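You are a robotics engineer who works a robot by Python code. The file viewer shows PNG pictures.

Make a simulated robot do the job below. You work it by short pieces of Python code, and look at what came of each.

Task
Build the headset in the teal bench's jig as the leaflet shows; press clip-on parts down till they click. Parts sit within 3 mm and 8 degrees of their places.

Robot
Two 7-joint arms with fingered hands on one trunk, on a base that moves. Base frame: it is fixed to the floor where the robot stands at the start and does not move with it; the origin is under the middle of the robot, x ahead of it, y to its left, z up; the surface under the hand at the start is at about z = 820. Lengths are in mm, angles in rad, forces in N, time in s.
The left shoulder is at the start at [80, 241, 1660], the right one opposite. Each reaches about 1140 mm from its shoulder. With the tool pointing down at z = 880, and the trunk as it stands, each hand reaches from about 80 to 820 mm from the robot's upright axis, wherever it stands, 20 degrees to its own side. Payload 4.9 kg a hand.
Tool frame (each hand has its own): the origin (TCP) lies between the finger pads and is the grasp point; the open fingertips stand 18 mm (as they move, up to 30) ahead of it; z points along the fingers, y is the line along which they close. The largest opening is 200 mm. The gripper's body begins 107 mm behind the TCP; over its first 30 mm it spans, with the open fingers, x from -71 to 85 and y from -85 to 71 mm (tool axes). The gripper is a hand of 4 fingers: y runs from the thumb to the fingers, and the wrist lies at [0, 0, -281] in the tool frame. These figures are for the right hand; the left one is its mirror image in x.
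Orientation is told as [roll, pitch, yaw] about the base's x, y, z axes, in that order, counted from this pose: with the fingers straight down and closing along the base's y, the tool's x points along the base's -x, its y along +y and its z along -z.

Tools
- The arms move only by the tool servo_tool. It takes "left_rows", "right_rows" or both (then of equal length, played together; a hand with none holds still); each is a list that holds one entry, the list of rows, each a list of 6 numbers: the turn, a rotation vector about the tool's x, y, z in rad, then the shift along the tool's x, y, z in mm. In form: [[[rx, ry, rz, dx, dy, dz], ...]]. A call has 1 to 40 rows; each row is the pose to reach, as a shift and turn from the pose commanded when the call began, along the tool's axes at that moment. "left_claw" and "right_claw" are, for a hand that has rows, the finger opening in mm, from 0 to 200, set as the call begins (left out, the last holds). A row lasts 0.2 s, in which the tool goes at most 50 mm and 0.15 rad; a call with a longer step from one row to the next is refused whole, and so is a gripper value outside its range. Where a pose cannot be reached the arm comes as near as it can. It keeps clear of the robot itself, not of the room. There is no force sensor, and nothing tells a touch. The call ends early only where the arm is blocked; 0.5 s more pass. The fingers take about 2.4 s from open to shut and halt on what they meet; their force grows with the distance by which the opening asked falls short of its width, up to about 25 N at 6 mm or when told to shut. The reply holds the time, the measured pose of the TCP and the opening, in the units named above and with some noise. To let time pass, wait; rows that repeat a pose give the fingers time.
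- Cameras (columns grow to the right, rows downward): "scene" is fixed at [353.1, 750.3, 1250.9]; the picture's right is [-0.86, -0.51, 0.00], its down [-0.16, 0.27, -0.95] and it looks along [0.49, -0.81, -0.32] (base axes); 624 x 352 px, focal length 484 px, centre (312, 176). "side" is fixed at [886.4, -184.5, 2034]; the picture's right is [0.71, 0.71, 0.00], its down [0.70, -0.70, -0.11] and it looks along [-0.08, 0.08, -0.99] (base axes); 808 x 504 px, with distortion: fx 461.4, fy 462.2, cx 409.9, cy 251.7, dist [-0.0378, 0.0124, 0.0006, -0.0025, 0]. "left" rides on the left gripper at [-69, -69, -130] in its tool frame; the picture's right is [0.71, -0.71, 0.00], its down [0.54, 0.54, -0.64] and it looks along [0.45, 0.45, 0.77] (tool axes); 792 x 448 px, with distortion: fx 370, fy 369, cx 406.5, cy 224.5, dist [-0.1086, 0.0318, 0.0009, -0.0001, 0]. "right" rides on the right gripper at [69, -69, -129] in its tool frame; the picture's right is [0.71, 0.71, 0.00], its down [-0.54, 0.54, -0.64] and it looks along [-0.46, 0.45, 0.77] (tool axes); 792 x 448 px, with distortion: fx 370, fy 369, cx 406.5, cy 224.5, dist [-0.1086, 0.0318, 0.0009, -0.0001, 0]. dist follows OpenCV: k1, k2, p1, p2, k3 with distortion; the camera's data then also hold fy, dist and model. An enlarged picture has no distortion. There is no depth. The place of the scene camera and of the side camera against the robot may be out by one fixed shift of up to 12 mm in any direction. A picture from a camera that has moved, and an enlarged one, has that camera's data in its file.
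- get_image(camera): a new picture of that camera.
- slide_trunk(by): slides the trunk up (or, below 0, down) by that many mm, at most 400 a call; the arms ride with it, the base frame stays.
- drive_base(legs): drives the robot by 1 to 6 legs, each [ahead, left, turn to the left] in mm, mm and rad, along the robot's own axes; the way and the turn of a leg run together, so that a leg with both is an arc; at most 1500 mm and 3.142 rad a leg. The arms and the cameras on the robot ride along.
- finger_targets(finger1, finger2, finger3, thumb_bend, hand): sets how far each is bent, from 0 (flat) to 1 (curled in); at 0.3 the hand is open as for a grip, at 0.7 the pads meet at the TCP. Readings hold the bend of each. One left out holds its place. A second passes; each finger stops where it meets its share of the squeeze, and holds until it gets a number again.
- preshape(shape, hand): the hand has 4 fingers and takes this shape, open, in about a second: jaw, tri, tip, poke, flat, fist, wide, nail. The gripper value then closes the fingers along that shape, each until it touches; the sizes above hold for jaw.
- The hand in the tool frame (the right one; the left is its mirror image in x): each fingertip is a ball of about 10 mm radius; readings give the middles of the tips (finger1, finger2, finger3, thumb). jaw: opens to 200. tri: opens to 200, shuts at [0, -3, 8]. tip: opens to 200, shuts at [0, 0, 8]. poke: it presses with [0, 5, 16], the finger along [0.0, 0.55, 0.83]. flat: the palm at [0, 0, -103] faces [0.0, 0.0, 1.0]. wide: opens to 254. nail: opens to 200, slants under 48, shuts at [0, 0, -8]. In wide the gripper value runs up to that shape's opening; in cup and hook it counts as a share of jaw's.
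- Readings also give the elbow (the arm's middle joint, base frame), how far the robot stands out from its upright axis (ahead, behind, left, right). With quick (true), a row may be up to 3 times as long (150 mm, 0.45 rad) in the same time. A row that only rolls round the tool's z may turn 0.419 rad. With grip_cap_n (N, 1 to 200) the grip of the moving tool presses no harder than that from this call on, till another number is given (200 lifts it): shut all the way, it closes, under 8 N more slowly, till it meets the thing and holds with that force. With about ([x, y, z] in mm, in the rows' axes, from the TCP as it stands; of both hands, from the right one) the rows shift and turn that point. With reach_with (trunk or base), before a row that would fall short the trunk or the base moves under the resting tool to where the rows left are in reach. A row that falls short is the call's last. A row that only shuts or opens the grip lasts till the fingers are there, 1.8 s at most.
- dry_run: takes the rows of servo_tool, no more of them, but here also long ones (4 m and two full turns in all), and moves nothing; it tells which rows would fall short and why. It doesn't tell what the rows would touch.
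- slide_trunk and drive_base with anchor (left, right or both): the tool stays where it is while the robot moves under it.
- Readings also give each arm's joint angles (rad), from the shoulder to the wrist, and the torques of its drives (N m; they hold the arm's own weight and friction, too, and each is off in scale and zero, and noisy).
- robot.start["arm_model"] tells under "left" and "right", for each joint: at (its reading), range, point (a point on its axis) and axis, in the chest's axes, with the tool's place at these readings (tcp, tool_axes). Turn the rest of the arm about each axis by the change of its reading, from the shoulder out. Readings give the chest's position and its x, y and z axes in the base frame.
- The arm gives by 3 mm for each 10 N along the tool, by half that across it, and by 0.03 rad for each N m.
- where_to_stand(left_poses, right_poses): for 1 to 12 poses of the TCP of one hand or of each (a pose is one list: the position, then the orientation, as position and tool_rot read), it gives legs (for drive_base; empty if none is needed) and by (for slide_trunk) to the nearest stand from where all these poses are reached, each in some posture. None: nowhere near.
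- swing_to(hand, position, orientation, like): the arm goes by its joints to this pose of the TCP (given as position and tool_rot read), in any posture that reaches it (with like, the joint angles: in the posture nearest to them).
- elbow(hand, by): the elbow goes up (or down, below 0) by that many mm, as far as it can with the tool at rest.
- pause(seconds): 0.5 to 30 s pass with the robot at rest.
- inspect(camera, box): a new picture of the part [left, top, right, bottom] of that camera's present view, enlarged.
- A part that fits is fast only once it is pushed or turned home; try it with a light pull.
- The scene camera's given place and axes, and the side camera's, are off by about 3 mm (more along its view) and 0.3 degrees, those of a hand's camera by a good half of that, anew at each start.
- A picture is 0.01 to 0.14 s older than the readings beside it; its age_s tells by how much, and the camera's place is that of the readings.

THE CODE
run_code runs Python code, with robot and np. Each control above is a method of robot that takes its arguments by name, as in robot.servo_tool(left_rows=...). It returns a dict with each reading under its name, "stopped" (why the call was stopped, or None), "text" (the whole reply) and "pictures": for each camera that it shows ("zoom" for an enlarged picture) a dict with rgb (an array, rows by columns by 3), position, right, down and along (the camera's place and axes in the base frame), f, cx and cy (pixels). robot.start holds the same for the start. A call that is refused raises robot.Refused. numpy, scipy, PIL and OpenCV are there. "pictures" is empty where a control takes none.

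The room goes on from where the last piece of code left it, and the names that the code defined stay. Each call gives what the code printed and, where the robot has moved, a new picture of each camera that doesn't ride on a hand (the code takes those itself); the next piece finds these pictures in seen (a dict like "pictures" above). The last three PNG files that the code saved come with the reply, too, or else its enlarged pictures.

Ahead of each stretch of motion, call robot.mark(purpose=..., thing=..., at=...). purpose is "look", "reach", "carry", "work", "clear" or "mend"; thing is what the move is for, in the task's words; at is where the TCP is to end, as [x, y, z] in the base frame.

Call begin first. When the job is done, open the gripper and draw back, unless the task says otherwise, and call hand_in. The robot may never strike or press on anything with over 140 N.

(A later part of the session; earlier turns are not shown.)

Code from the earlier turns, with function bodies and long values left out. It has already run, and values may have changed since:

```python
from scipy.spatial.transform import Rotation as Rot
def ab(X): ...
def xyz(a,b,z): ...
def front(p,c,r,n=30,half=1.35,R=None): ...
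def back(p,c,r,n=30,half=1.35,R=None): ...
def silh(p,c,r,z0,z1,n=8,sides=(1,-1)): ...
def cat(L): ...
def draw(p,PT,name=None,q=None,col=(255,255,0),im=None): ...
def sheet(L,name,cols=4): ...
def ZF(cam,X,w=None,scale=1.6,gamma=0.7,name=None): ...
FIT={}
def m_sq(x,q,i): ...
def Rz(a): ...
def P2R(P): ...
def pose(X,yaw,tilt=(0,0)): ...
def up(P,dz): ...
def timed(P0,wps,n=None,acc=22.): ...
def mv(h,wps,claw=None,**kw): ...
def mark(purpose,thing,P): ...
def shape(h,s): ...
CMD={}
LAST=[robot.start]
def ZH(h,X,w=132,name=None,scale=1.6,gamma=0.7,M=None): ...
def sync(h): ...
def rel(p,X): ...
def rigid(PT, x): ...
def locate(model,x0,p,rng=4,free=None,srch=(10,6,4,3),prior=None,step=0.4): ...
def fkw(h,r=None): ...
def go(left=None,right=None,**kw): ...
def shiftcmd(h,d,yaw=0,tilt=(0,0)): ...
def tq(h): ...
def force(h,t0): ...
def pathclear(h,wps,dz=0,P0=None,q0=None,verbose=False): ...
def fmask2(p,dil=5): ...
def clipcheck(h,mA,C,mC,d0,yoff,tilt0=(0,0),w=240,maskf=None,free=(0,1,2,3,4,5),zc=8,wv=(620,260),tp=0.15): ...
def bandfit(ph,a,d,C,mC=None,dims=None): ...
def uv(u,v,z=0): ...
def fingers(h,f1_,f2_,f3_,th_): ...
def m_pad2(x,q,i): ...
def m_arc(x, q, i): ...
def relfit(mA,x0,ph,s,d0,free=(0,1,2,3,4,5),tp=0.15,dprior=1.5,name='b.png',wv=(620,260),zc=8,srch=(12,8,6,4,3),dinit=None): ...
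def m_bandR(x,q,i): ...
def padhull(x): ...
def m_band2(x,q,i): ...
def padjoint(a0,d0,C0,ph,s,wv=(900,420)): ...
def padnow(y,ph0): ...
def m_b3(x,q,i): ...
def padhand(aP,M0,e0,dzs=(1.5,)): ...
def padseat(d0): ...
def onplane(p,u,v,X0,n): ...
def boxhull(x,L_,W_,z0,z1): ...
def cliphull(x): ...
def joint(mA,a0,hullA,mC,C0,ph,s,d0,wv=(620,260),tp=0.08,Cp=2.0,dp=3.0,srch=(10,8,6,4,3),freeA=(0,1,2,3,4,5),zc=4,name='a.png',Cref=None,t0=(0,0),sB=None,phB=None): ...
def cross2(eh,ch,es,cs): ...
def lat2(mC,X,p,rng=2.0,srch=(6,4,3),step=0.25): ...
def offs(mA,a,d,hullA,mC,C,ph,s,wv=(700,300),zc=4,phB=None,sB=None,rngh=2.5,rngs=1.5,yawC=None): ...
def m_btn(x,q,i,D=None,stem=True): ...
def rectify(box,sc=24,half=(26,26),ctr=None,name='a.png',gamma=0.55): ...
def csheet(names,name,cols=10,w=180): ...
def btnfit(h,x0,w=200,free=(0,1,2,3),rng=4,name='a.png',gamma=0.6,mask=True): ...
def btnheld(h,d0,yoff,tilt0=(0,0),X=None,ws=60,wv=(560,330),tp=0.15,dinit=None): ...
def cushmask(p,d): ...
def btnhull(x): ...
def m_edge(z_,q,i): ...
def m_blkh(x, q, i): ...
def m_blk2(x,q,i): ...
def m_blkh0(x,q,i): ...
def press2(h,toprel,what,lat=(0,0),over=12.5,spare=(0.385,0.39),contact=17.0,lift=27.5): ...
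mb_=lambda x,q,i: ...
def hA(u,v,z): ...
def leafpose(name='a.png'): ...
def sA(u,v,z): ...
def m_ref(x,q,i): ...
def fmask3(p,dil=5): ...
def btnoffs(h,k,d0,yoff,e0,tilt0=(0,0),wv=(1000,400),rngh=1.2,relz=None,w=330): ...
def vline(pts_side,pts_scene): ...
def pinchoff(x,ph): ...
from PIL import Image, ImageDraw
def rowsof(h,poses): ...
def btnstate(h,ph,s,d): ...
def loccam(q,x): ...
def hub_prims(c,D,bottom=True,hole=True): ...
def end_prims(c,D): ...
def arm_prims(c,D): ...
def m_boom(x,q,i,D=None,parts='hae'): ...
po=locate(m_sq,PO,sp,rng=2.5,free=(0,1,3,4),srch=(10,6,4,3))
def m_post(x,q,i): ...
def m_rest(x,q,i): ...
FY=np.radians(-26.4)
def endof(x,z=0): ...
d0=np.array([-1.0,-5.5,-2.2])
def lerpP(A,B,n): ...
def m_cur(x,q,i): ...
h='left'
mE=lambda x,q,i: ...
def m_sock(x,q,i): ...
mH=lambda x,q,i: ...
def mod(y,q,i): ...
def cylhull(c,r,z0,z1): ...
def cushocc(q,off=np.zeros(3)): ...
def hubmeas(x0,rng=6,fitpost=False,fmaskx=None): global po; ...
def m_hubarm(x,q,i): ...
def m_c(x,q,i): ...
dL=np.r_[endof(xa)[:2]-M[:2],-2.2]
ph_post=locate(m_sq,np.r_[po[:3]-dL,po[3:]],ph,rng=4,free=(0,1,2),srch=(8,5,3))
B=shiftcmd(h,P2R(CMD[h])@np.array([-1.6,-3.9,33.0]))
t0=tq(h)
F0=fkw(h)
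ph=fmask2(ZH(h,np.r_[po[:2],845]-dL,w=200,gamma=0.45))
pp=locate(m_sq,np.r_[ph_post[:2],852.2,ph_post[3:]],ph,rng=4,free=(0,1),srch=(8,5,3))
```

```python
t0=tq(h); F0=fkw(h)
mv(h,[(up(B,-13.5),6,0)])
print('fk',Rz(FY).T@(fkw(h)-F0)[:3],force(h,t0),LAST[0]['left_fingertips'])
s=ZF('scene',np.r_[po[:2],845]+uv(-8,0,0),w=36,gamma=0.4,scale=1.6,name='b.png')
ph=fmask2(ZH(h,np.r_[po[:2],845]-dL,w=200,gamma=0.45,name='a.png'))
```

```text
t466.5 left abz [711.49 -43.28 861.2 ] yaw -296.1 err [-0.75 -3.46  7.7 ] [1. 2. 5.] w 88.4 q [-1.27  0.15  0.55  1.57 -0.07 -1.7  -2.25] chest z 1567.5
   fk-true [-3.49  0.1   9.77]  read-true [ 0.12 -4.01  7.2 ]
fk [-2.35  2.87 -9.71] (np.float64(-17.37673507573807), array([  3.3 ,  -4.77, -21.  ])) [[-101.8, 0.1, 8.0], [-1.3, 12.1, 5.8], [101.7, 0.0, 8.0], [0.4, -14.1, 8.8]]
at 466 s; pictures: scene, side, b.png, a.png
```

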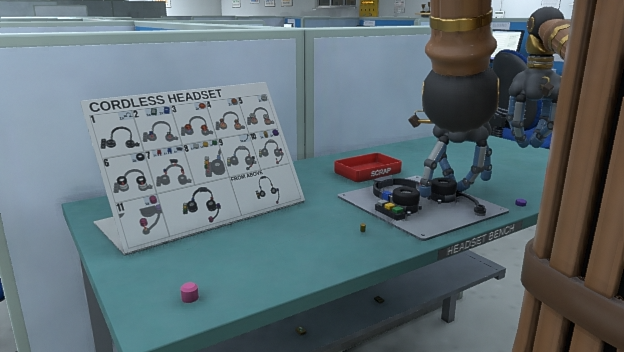

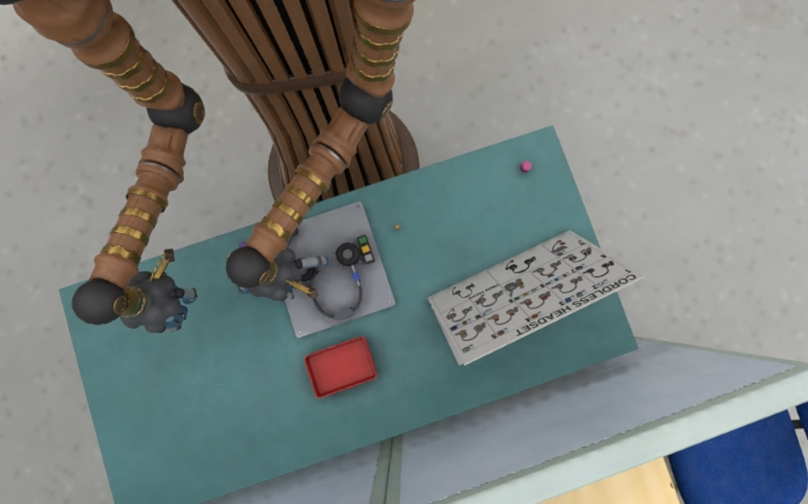

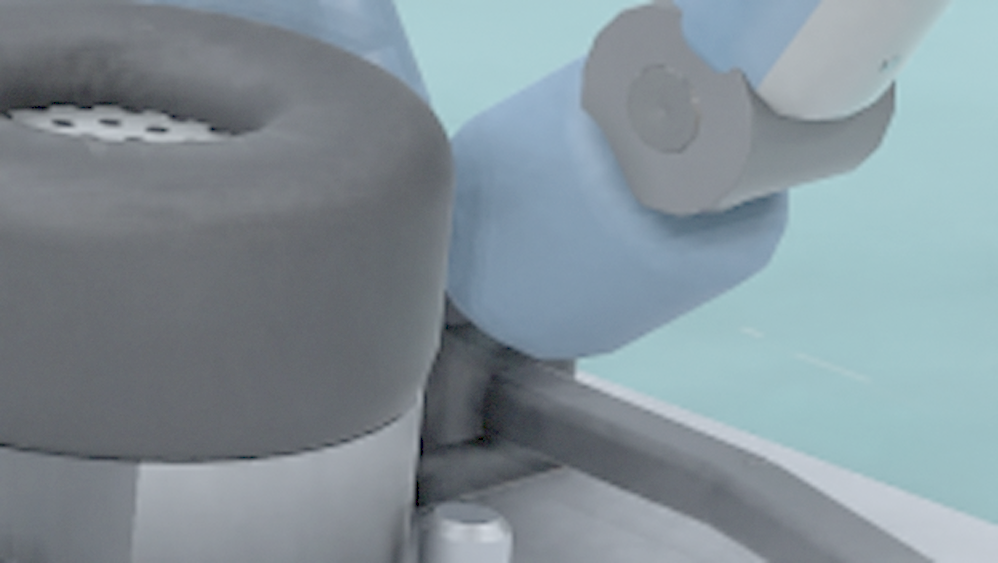

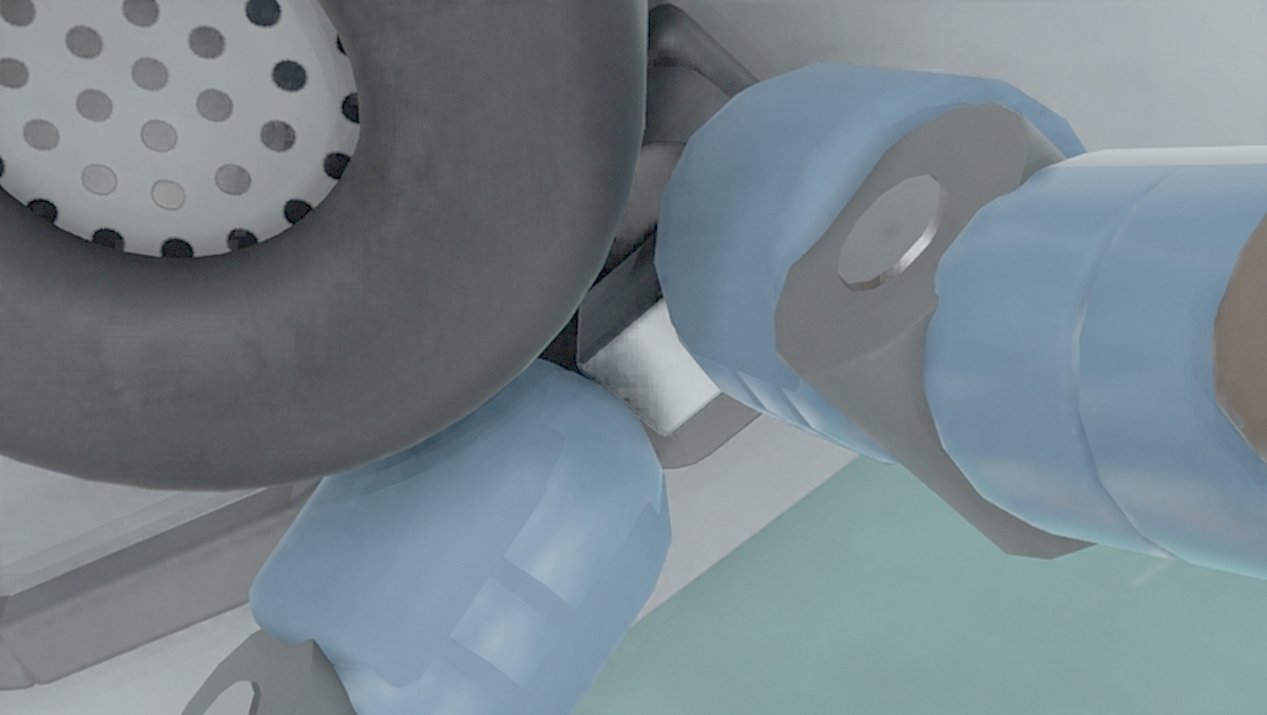

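```python
mv(h,[(up(B,-16),4,0)])
print('fk',Rz(FY).T@(fkw(h)-F0)[:3],force(h,t0),LAST[0]['left_fingertips'])
s=ZF('scene',np.r_[po[:2],845]+uv(-8,0,0),w=36,gamma=0.4,scale=1.6,name='b.png')
s2=ZF('scene',np.r_[po[:2],850]+uv(-40,10,0),w=90,gamma=0.5,scale=2,name='c.png')
sm=ZF('side',FIT['mic'][:3],w=30,gamma=0.6,scale=1)
sm2=ZF('scene',FIT['mic'][:3]-[0,0,7],w=24,gamma=0.6,scale=1.2)
sheet([sm['rgb'],sm2['rgb']],'a.png',2)
```

```text
t467.0 left abz [711.62 -43.1  861.1 ] yaw -296.1 err [-0.55 -3.36 10.1 ] [1. 2. 5.] w 88.4 q [-1.27  0.15  0.54  1.57 -0.07 -1.7  -2.25] chest z 1567.4
   fk-true [-4.22 -1.51 12.84]  read-true [ 0.26 -3.83  9.6 ]
fk [-3.08  1.26 -9.14] (np.float64(-22.026974455229546), array([  3.58,  -6.8 , -26.94])) [[-101.8, 0.1, 8.0], [-1.3, 12.1, 5.8], [101.7, 0.0, 8.0], [0.4, -14.1, 8.8]]
at 467 s; pictures: scene, side, b.png, c.png, a.png
```

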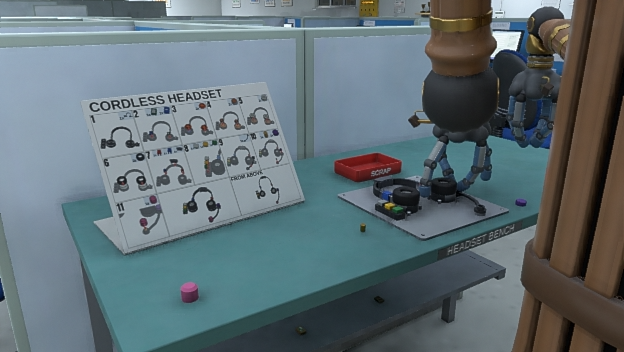

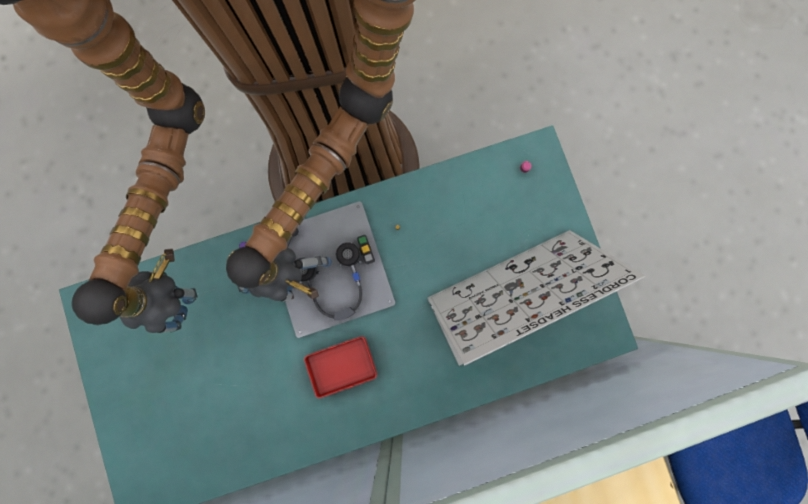

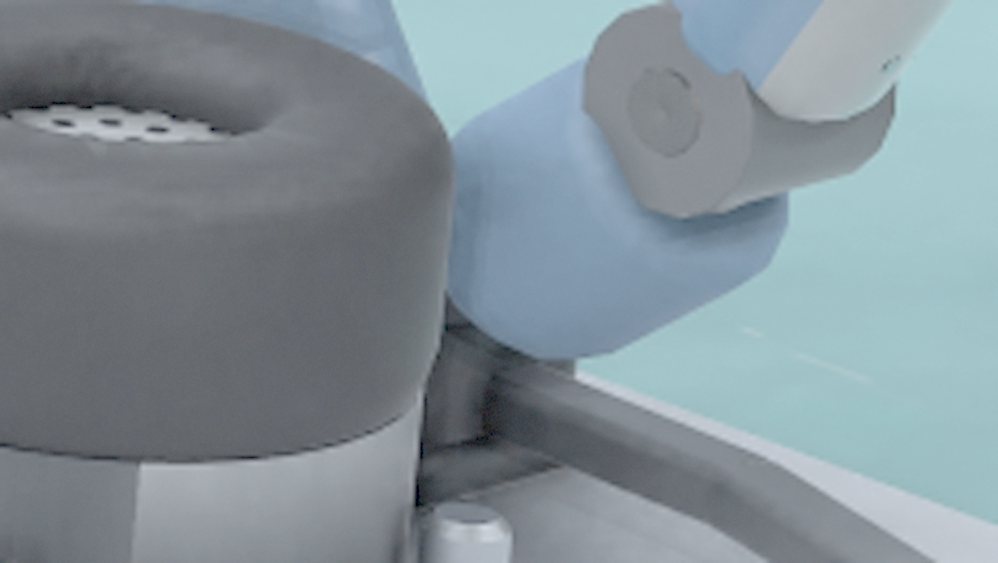

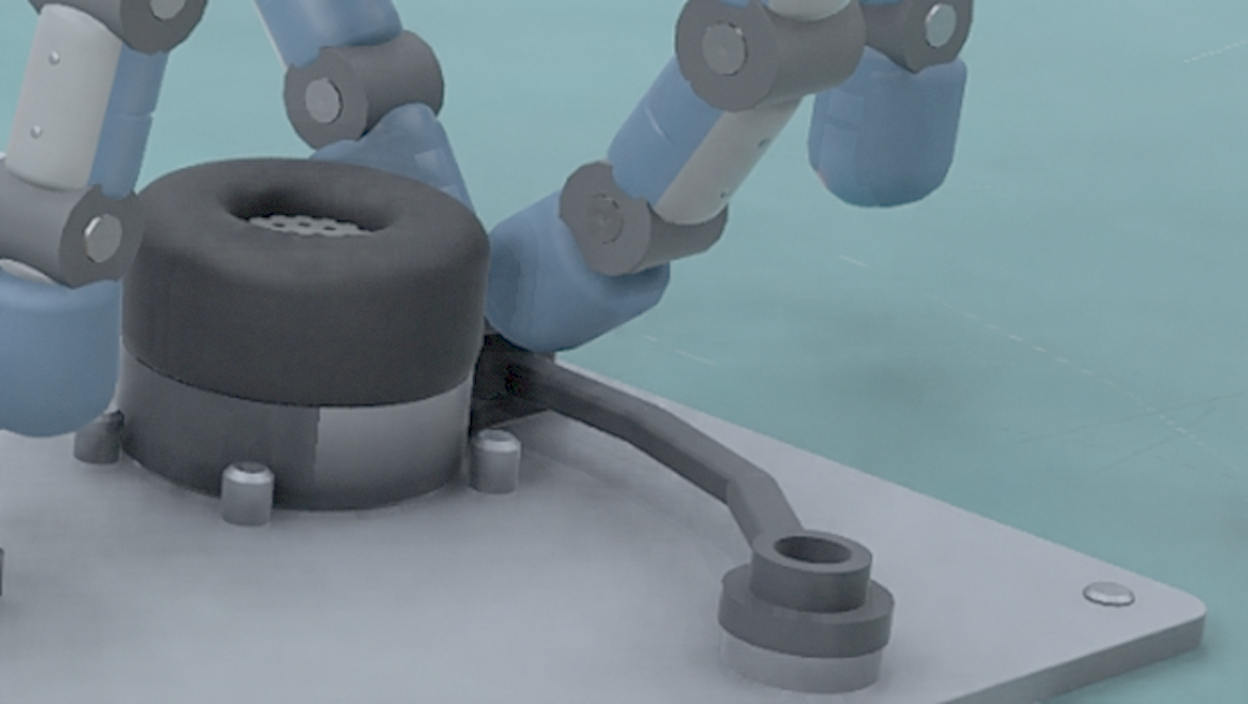

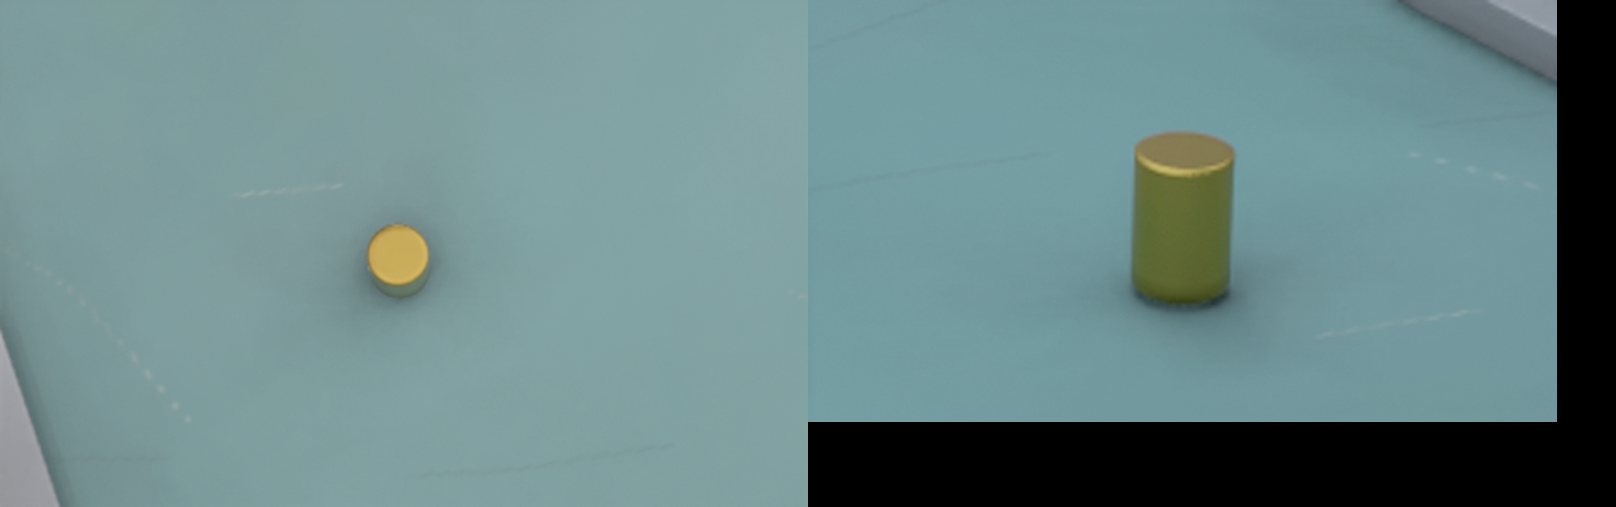

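```python
MI=np.r_[FIT['mic'][:2],820.]; PU=np.r_[FIT['purple'][:2],820.]
dR=np.array([-0.3,-7.0,-3.0])
A=CMD['left'].copy(); A[2]=912
HM=pose(MI-d0+[0,0,21+45],np.radians(-300))
A2=pose(xyz(690,200,912),np.radians(-299))
wl=[(A,14,12),(A2,40,25),(HM,25,0)]
q=pathclear('left',wl); pathclear('left',[(up(HM,-45),10,0)],P0=HM,q0=q)
sync('right')
HP=pose(PU-dR+[0,0,62],np.radians(-97))
wr=[(HP,22,0)]
q=pathclear('right',wr); q=pathclear('right',[(up(HP,-57),10,0)],P0=HP,q0=q)
PP=pose(np.r_[po[:2],849]-dR,np.radians(-101.4))
pathclear('right',[(up(HP,20),20,10),(up(PP,45),30,10),(PP,10,0)],P0=up(HP,-57),q0=q)
Ls=[HP,up(HP,-57),up(HP,20),up(PP,45),PP]
print(robot.dry_run(right_rows=[[list(map(float,x)) for x in rowsof('right',Ls)]])['text'][:300])
p=robot.inspect(camera='scene',box=[240,125,290,175])['pictures']['zoom']
Image.fromarray(p['rgb']).resize((p['rgb'].shape[1]*2,p['rgb'].shape[0]*2),Image.LANCZOS).save('a.png')
sm=ZF('side',FIT['purple'][:3],w=30,gamma=0.6,scale=1)
sm2=ZF('scene',FIT['purple'][:3]-[0,0,5],w=24,gamma=0.6,scale=1.2)
sheet([sm['rgb'],sm2['rgb']],'b.png',2)
```

```text
14 rows {'fore': 310, 'wrist': 301, 'neck': 243, 'hand': 132, 'cam': 175, 'wall_hand': 436, 'wall_cam': 417, '-err': -0.0} q [-1.13 -0.48  0.57  2.11  0.26 -1.7  -2.41]
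5 rows {'fore': 288, 'wrist': 279, 'neck': 221, 'hand': 118, 'cam': 154, 'wall_hand': 467, 'wall_cam': 443, '-err': -0.0} q [-1.13 -0.48  0.55  2.01  0.25 -1.59 -2.41]
10 rows {'fore': 548, 'wrist': 539, 'neck': 495, 'hand': 411, 'cam': 525, 'wall_hand': 455, 'wall_cam': 573, '-err': -0.0} q [ 0.14 -0.44 -0.1   2.15 -0.04 -1.72 -0.55]
6 rows {'fore': 527, 'wrist': 518, 'neck': 475, 'hand': 404, 'cam': 508, 'wall_hand': 551, 'wall_cam': 686, '-err': -0.0} q [ 0.14 -0.43 -0.1   2.01 -0.04 -1.59 -0.55]
14 rows {'fore': 402, 'wrist': 393, 'neck': 351, 'hand': 269, 'cam': 372, 'wall_hand': 438, 'wall_cam': 570, '-err': -0.0} q [ 0.09 -0.18 -0.33  1.87 -0.06 -1.7  -0.19]
right hand would fall short: row 4, 5 (row 4: the arm would meet the other arm; short by 82.0 mm and 0.035 rad; the last pose is in reach with the trunk moved by -350.0 mm; with reach_with the robot looks for a place from which the rows are in reach)
right fingertips at the last pose, as now bent (b
at 467 s; pictures: scene, side, a.png, b.png
```

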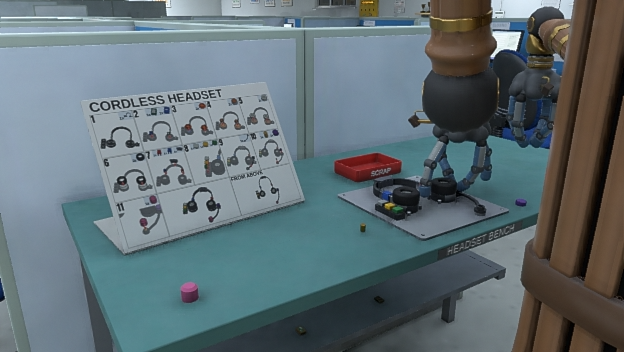

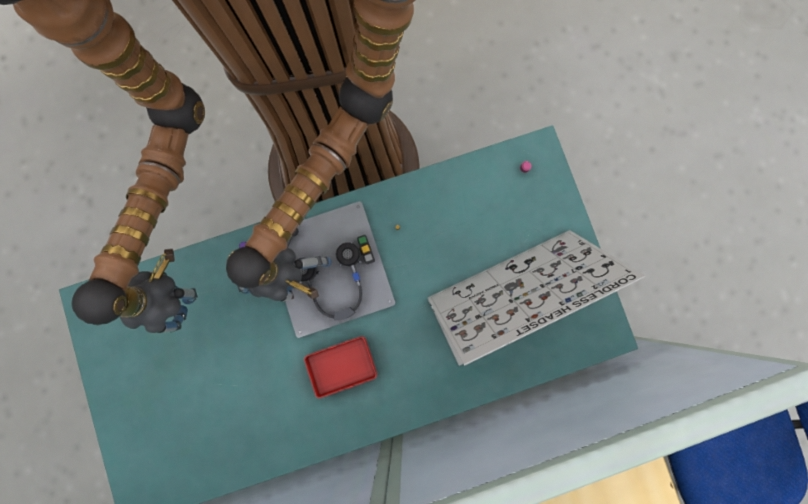

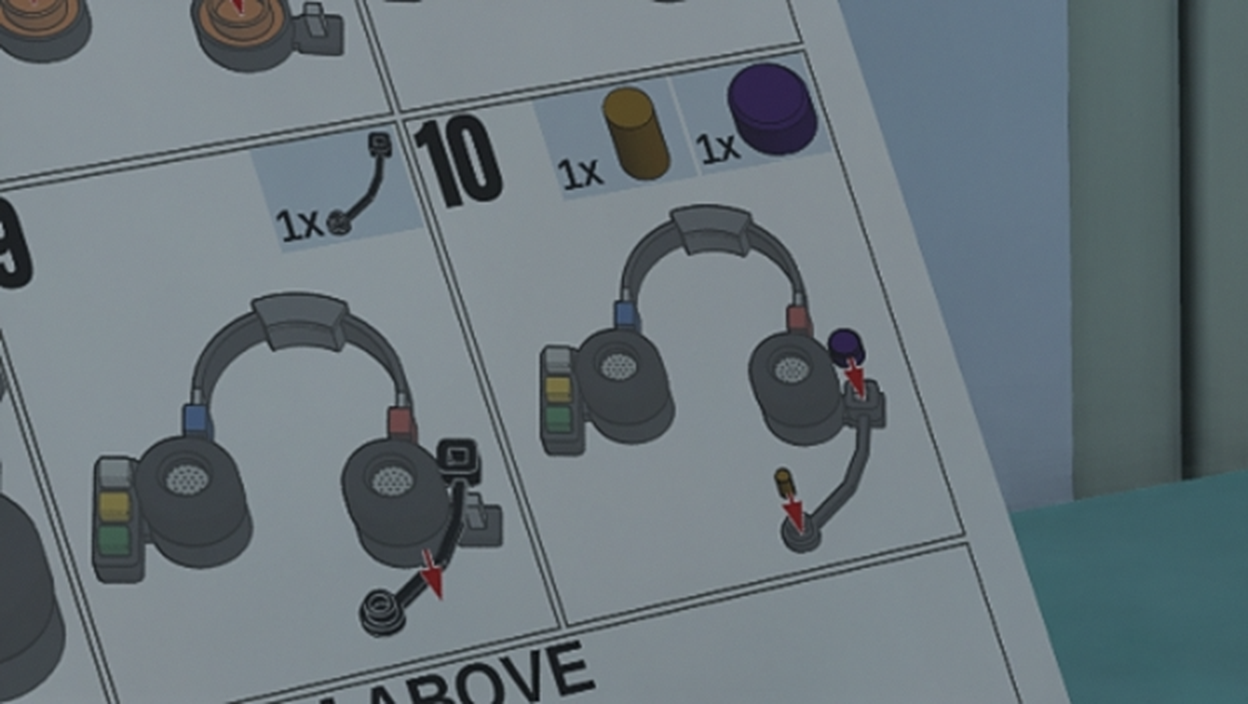

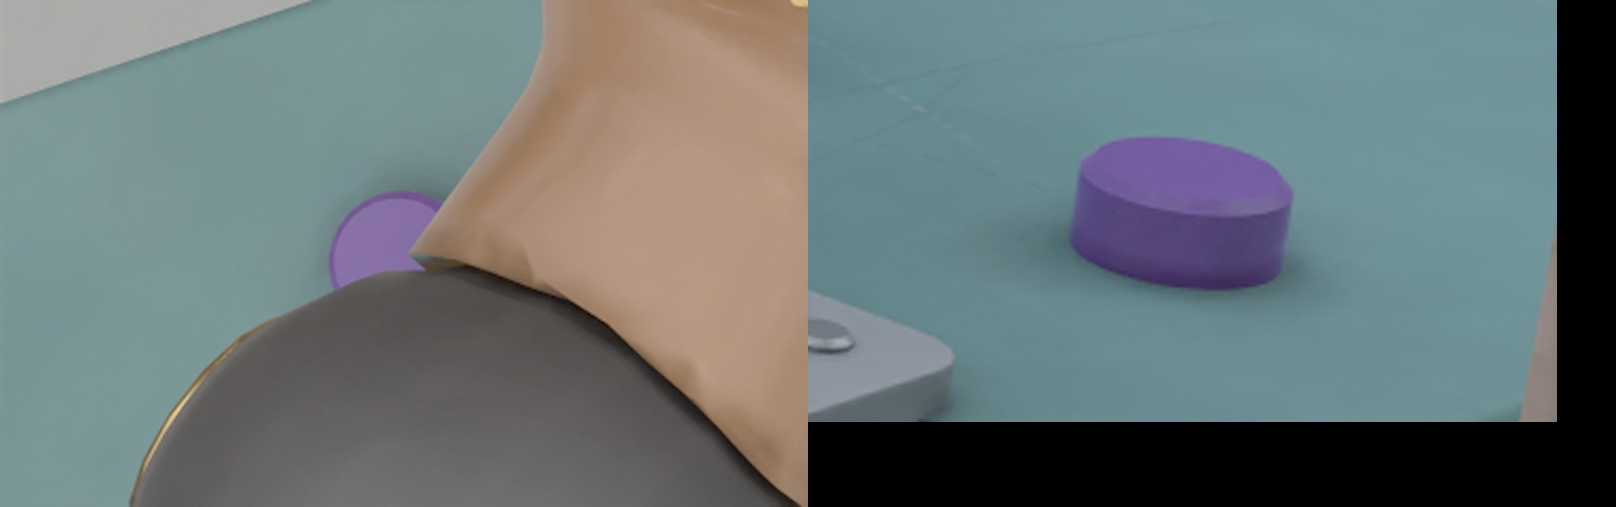

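```python
Wd=shiftcmd('right',xyz(-14,4,0)-xyz(0,0,0)+[0,0,-4])
wr=[(Wd,3.2,2),(HP,22,0)]
Ll=timed(CMD['left'],wl); Lr=timed(CMD['right'],wr); print(len(Ll),len(Lr))
for k in range(max(len(Ll),len(Lr))):
    a_=Ll[min(k,len(Ll)-1)]; b_=Lr[min(k,len(Lr)-1)]; print(k,ab(a_[:3]).round(),ab(b_[:3]).round(),round(np.linalg.norm((a_-b_)[:2])))
```

```text
14 14
0 [711. -40. 862.] [ 697. -289.  935.] 249
1 [711. -40. 875.] [ 694. -288.  934.] 249
2 [711. -40. 889.] [ 691. -287.  933.] 248
3 [711. -40. 902.] [ 688. -287.  932.] 248
4 [709. -19. 912.] [ 683. -282.  930.] 264
5 [706.  19. 912.] [ 673. -265.  925.] 286
6 [702.  57. 912.] [ 663. -247.  920.] 307
7 [699.  95. 912.] [ 653. -230.  915.] 328
8 [696. 133. 912.] [ 643. -213.  909.] 350
9 [692. 171. 912.] [ 633. -195.  904.] 371
10 [689. 205. 909.] [ 623. -178.  899.] 388
11 [686. 229. 901.] [ 612. -160.  893.] 396
12 [682. 251. 893.] [ 602. -143.  888.] 402
13 [680. 264. 888.] [ 596. -132.  885.] 405
at 467 s; pictures: none, as the robot has not moved
```

```python
mark('reach','mic and purple cap',HM)
r=go(left=wl,right=wr)
print(r['stopped'])
shape('right','nail')
sB=ZF('scene',np.r_[po[:2],838]+uv(-8,0,0),w=30,gamma=0.4,scale=1.6,name='b.png')
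s2=ZF('scene',np.r_[po[:2],850]+uv(-40,10,0),w=90,gamma=0.5,scale=2,name='c.png')
```

```text
t471.0 left abz [683.34 263.04 889.  ] yaw -299.5 err [ 2.11 -2.46  0.8 ] [-1.  3.  9.] w 88.1 q [-1.16 -0.5   0.58  2.13  0.27 -1.7  -2.37] chest z 1565.7
t471.0 right abz [ 597.6  -129.91  883.9 ] yaw -97.3 err [ 2.42  1.23 -1.1 ] [-2. -3. -5.] w 15.7 q [ 0.13 -0.45 -0.1   2.17 -0.04 -1.71 -0.54] chest z 1565.7
   fk-true [-3.56 -1.34  2.7 ]  read-true [ 2.24 -1.84  0.3 ]
   fk-true [-7.25  2.9  -2.49]  read-true [-3.41  3.01 -4.57]
None
t471.9 right abz [ 597.6  -129.91  883.9 ] yaw -97.3 err [ 2.42  1.23 -1.1 ] [-2. -3. -5.] w 190.7 q [ 0.13 -0.45 -0.1   2.17 -0.04 -1.71 -0.54] chest z 1565.7
[[138.1, 0.4, -7.4], [0.1, 106.8, 9.2], [-138.0, -0.6, -6.7], [0.3, -107.9, 9.2]] [0.11, 0.31, 0.07, 0.32]
at 472 s; pictures: scene, side, b.png, c.png
```

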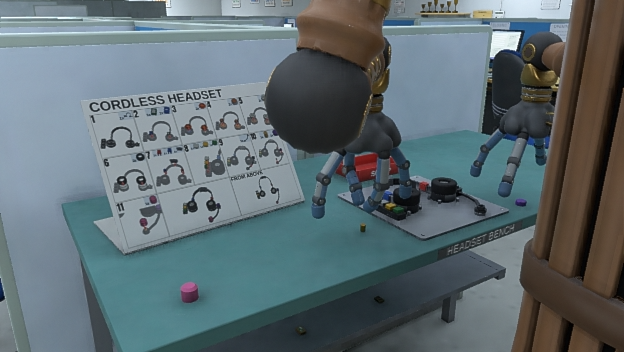

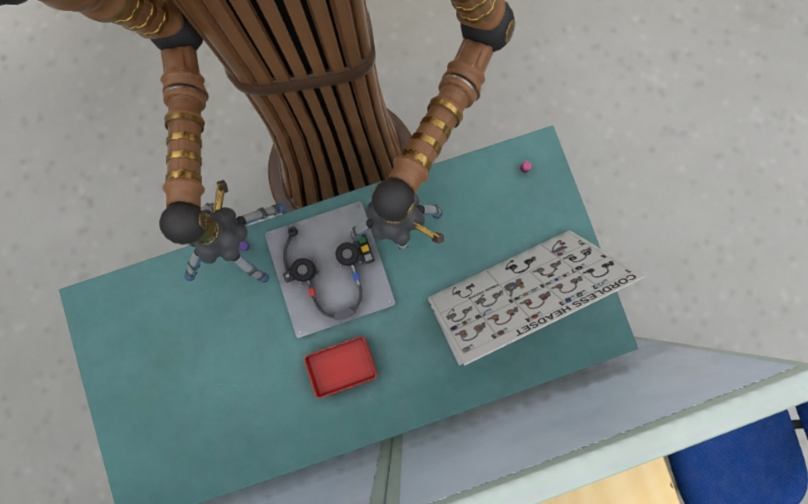

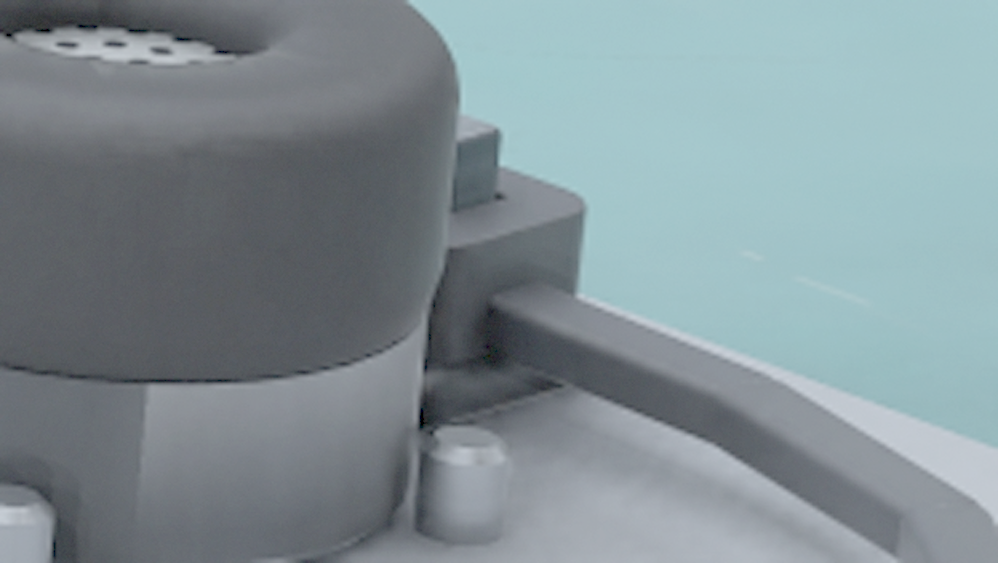

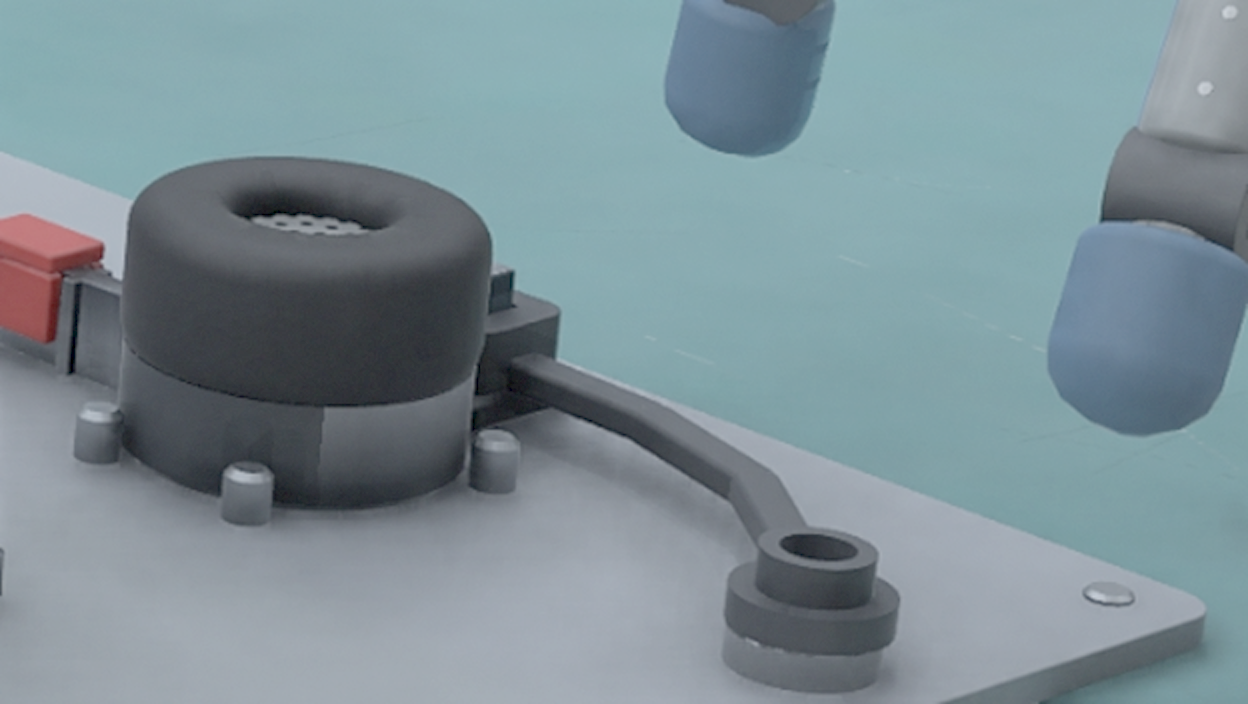

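```python
def m_peg(x,q,i,R_=5.0,H=15.0,Rt=4.7,Hs=14.5):
    """x: bottom centre, yaw(unused), tx, ty"""
    x=np.array(x,float); Rm=Rot.from_rotvec([x[4],x[5],0]).as_matrix(); c=dict(position=Rm.T@(np.array(q['position'])-x[:3])); z=lambda t:np.array([0,0,t])
    L=[front(c,z(0.2),R_,20,1.35),silh(c,z(0),R_,0.8,Hs-0.5,8)]
    L+=[back(c,z(H-0.2),Rt+0.1,18,1.3)]
    if R_-Rt>1: L+=[front(c,z(H),Rt,18,1.3)]
    return rigid(cat(L),np.r_[x[:3],0,x[4],x[5]])
m_mic=lambda x,q,i: m_peg(x,q,i,5.05,15.1,4.8,14.6)
m_pur=lambda x,q,i: m_peg(x,q,i,11.9,10.9,10.4,9.4)
pl=fmask2(ZH('left',MI-d0+[0,0,8],w=140,gamma=0.55)); xm=locate(m_mic,np.r_[MI-d0,0,0,0],pl,rng=5,free=(0,1,2))
print('mic rel',rel(pl,xm[:3]),MI-xm[:3]); draw(pl,m_mic(xm,pl,0),name='a.png')
pr=ZH('right',PU-dR+[0,0,6],w=160,gamma=0.55); xp=locate(m_pur,np.r_[PU-dR,0,0,0],pr,rng=5,free=(0,1,2))
print('purple rel',rel(pr,xp[:3]),PU-xp[:3]); draw(pr,m_pur(xp,pr,0),name='b.png')
```

```text
fit n=54 med=0.36 px inl=0.89
mic rel [-3.85 -1.13 63.77] [-5.81 -5.59 -5.32]
  fit n=72 med=0.34 px inl=0.99
purple rel [-2.65 -2.03 62.23] [-0.54 -5.71 -1.67]
at 472 s; pictures: a.png, b.png
```

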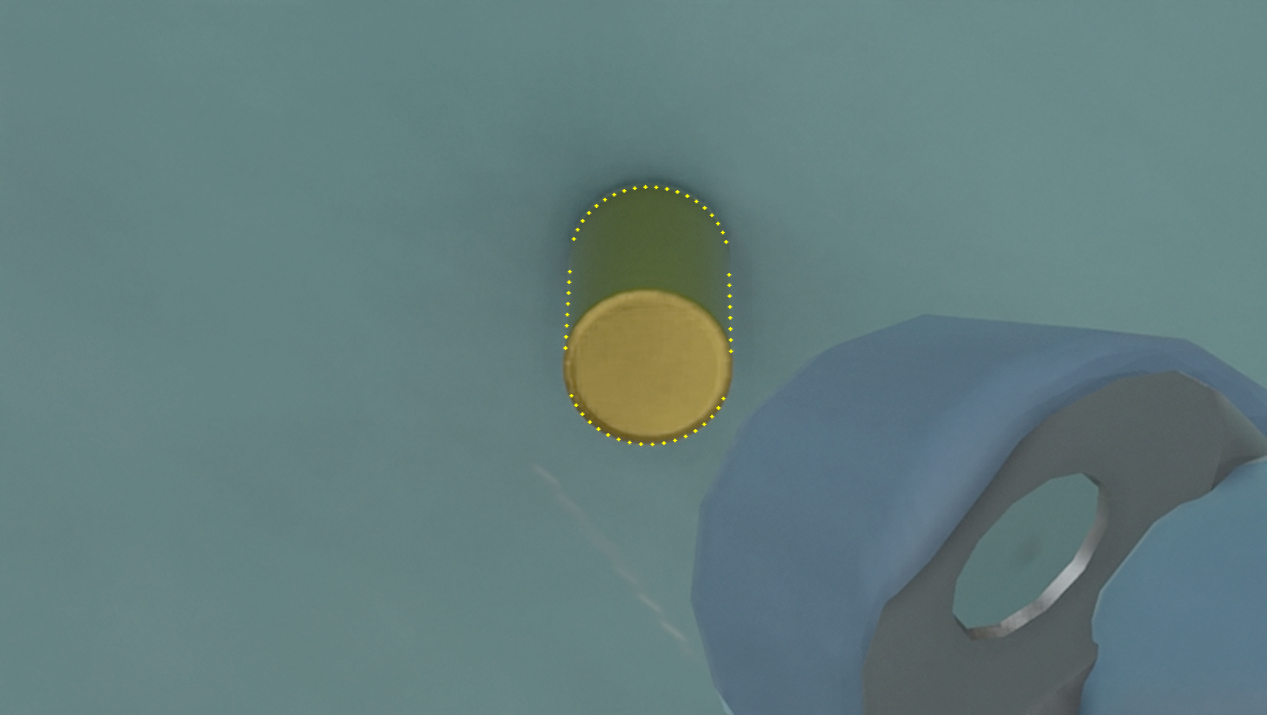

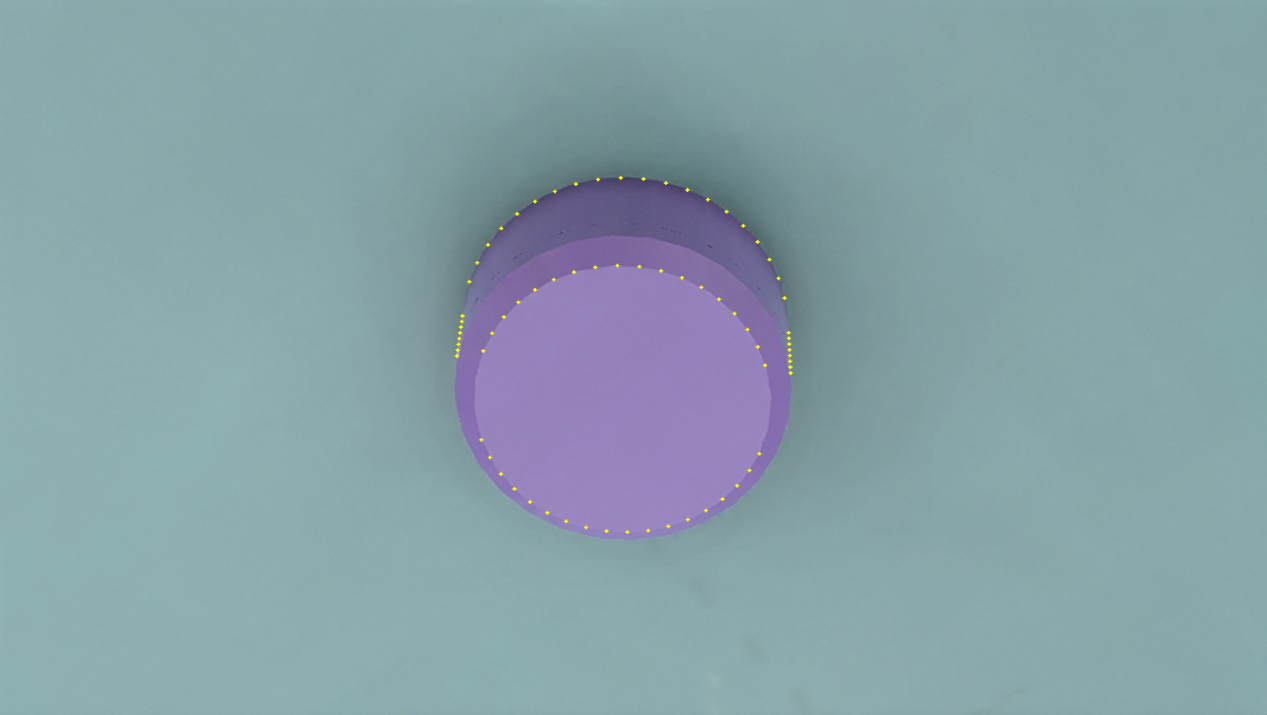

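```python
PL=shiftcmd('left',P2R(CMD['left'])@np.array([-2.8,0,27.]))
PRr=shiftcmd('right',P2R(CMD['right'])@np.array([-2.65,-2.0,29.]))
go(left=[(PL,2.6,0)],right=[(PRr,2.6,0)],lc=26,rc=34,grip_cap_n=200.0)
print(LAST[0]['left_fingertips'],LAST[0]['right_fingertips'])
pl=fmask2(ZH('left',xm[:3]+[0,0,8],w=160,gamma=0.55)); xm=locate(m_mic,np.r_[xm[:2]+[1,1],822.2,0,0,0],pl,rng=4,free=(0,1))
print('mic rel',rel(pl,xm[:3]),MI-xm[:3]); draw(pl,m_mic(xm,pl,0),name='a.png')
pr=ZH('right',xp[:3]+[0,0,6],w=200,gamma=0.55); xp=locate(m_pur,xp,pr,rng=4,free=(0,1,2))
print('purple rel',rel(pr,xp[:3]),PU-xp[:3]); draw(pr,m_pur(xp,pr,0),name='b.png')
```

```text
t474.9 left abz [680.49 266.54 860.6 ] yaw -299.9 err [-0.29 -0.48 -0.6 ] [-0.  4.  2.] w 25.7 q [-1.16 -0.51  0.56  2.07  0.27 -1.63 -2.38] chest z 1565.7
t474.9 right abz [ 596.29 -133.13  856.1 ] yaw -97.3 err [2.13 1.32 0.1 ] [-2. -2. -5.] w 42.7 q [ 0.13 -0.46 -0.09  2.1  -0.04 -1.65 -0.55] chest z 1565.7
   fk-true [-5.02 -0.36  0.93]  read-true [-0.79 -1.13 -1.1 ]
   fk-true [-8.78  3.01 -2.01]  read-true [-3.71  2.96 -3.37]
[[-14.5, 0.2, 2.8], [0.4, 12.4, 3.4], [14.5, -0.2, 2.9], [-0.3, -15.2, 4.2]] [[146.0, 0.8, -12.7], [0.3, 26.7, -8.2], [-144.9, -0.1, -12.0], [-0.5, -29.9, -6.8]]
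  fit n=25 med=1.05 px inl=0.68
mic rel [ 0.17 -1.4  38.4 ] [-3.1  -6.59 -2.2 ]
  fit n=71 med=0.41 px inl=0.97
purple rel [ 0.23  0.85 34.1 ] [-1.05 -5.98 -2.  ]
at 475 s; pictures: scene, side, a.png, b.png
```

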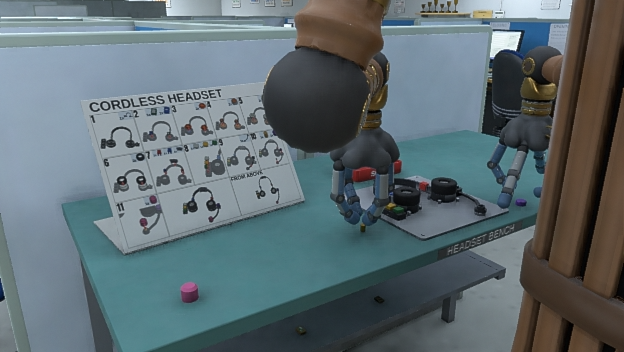

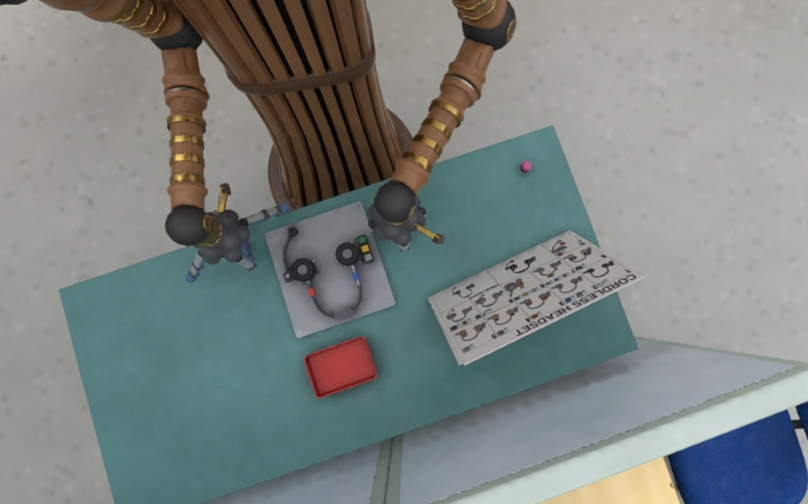

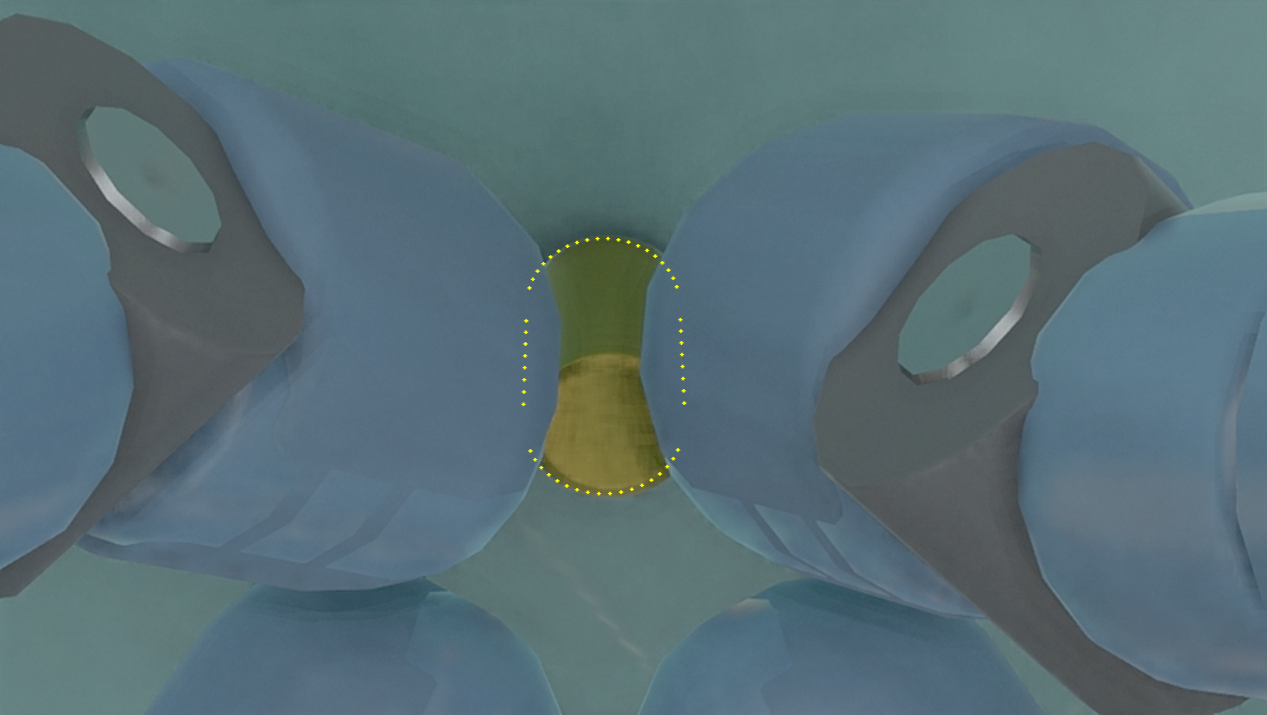

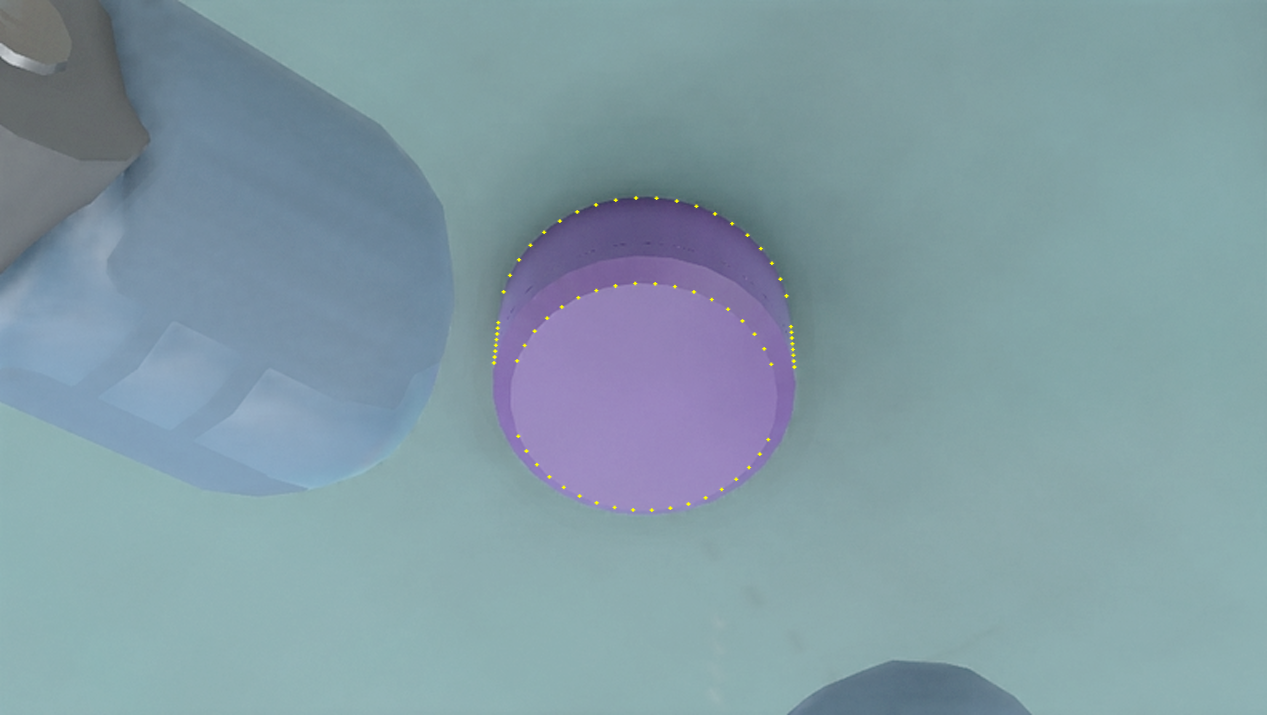

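```python
h='right'
mark('reach','purple cap',up(CMD[h],-28))
mv(h,[(shiftcmd(h,P2R(CMD[h])@np.array([0.2,0.6,27.3])),6,0)])
print(LAST[0]['left_fingertips'],LAST[0]['right_fingertips'])
pr=ZH('right',xp[:3]+[0,0,6],w=260,gamma=0.55); xp=locate(m_pur,xp,pr,rng=4,free=(0,1,2))
print('purple rel',rel(pr,xp[:3]),PU-xp[:3]); draw(pr,m_pur(xp,pr,0),name='b.png')
s=ZF('scene',PU+[0,0,8],w=40,gamma=0.6,name='c.png')
pl=fmask2(ZH('left',xm[:3]+[0,0,8],w=160,gamma=0.55)); xm=locate(m_mic,xm,pl,rng=3,free=(0,1))
print('mic rel',rel(pl,xm[:3]),MI-xm[:3]); draw(pl,m_mic(xm,pl,0),name='a.png')
```

```text
t476.5 right abz [ 596.25 -133.93  827.8 ] yaw -97.3 err [ 1.11  0.49 -0.9 ] [-2. -2. -5.] w 33.9 q [ 0.13 -0.45 -0.09  2.04 -0.04 -1.58 -0.55] chest z 1565.7
   fk-true [-8.14  2.31 -1.09]  read-true [-4.26  1.76 -4.37]
[[-21.4, -0.5, 7.8], [0.1, 23.0, 7.6], [22.4, 0.7, 7.8], [-0.4, -22.2, 7.5]] [[146.0, 0.8, -12.7], [0.3, 26.7, -8.2], [-143.5, 0.2, -11.2], [0.2, -27.1, -7.5]]
  fit n=72 med=0.35 px inl=0.92
purple rel [0.18 0.34 6.98] [-0.1  -5.36 -0.82]
  fit n=51 med=0.92 px inl=0.69
mic rel [ 0.3  -2.   38.39] [-3.56 -6.18 -2.2 ]
at 477 s; pictures: scene, side, b.png, c.png, a.png
```

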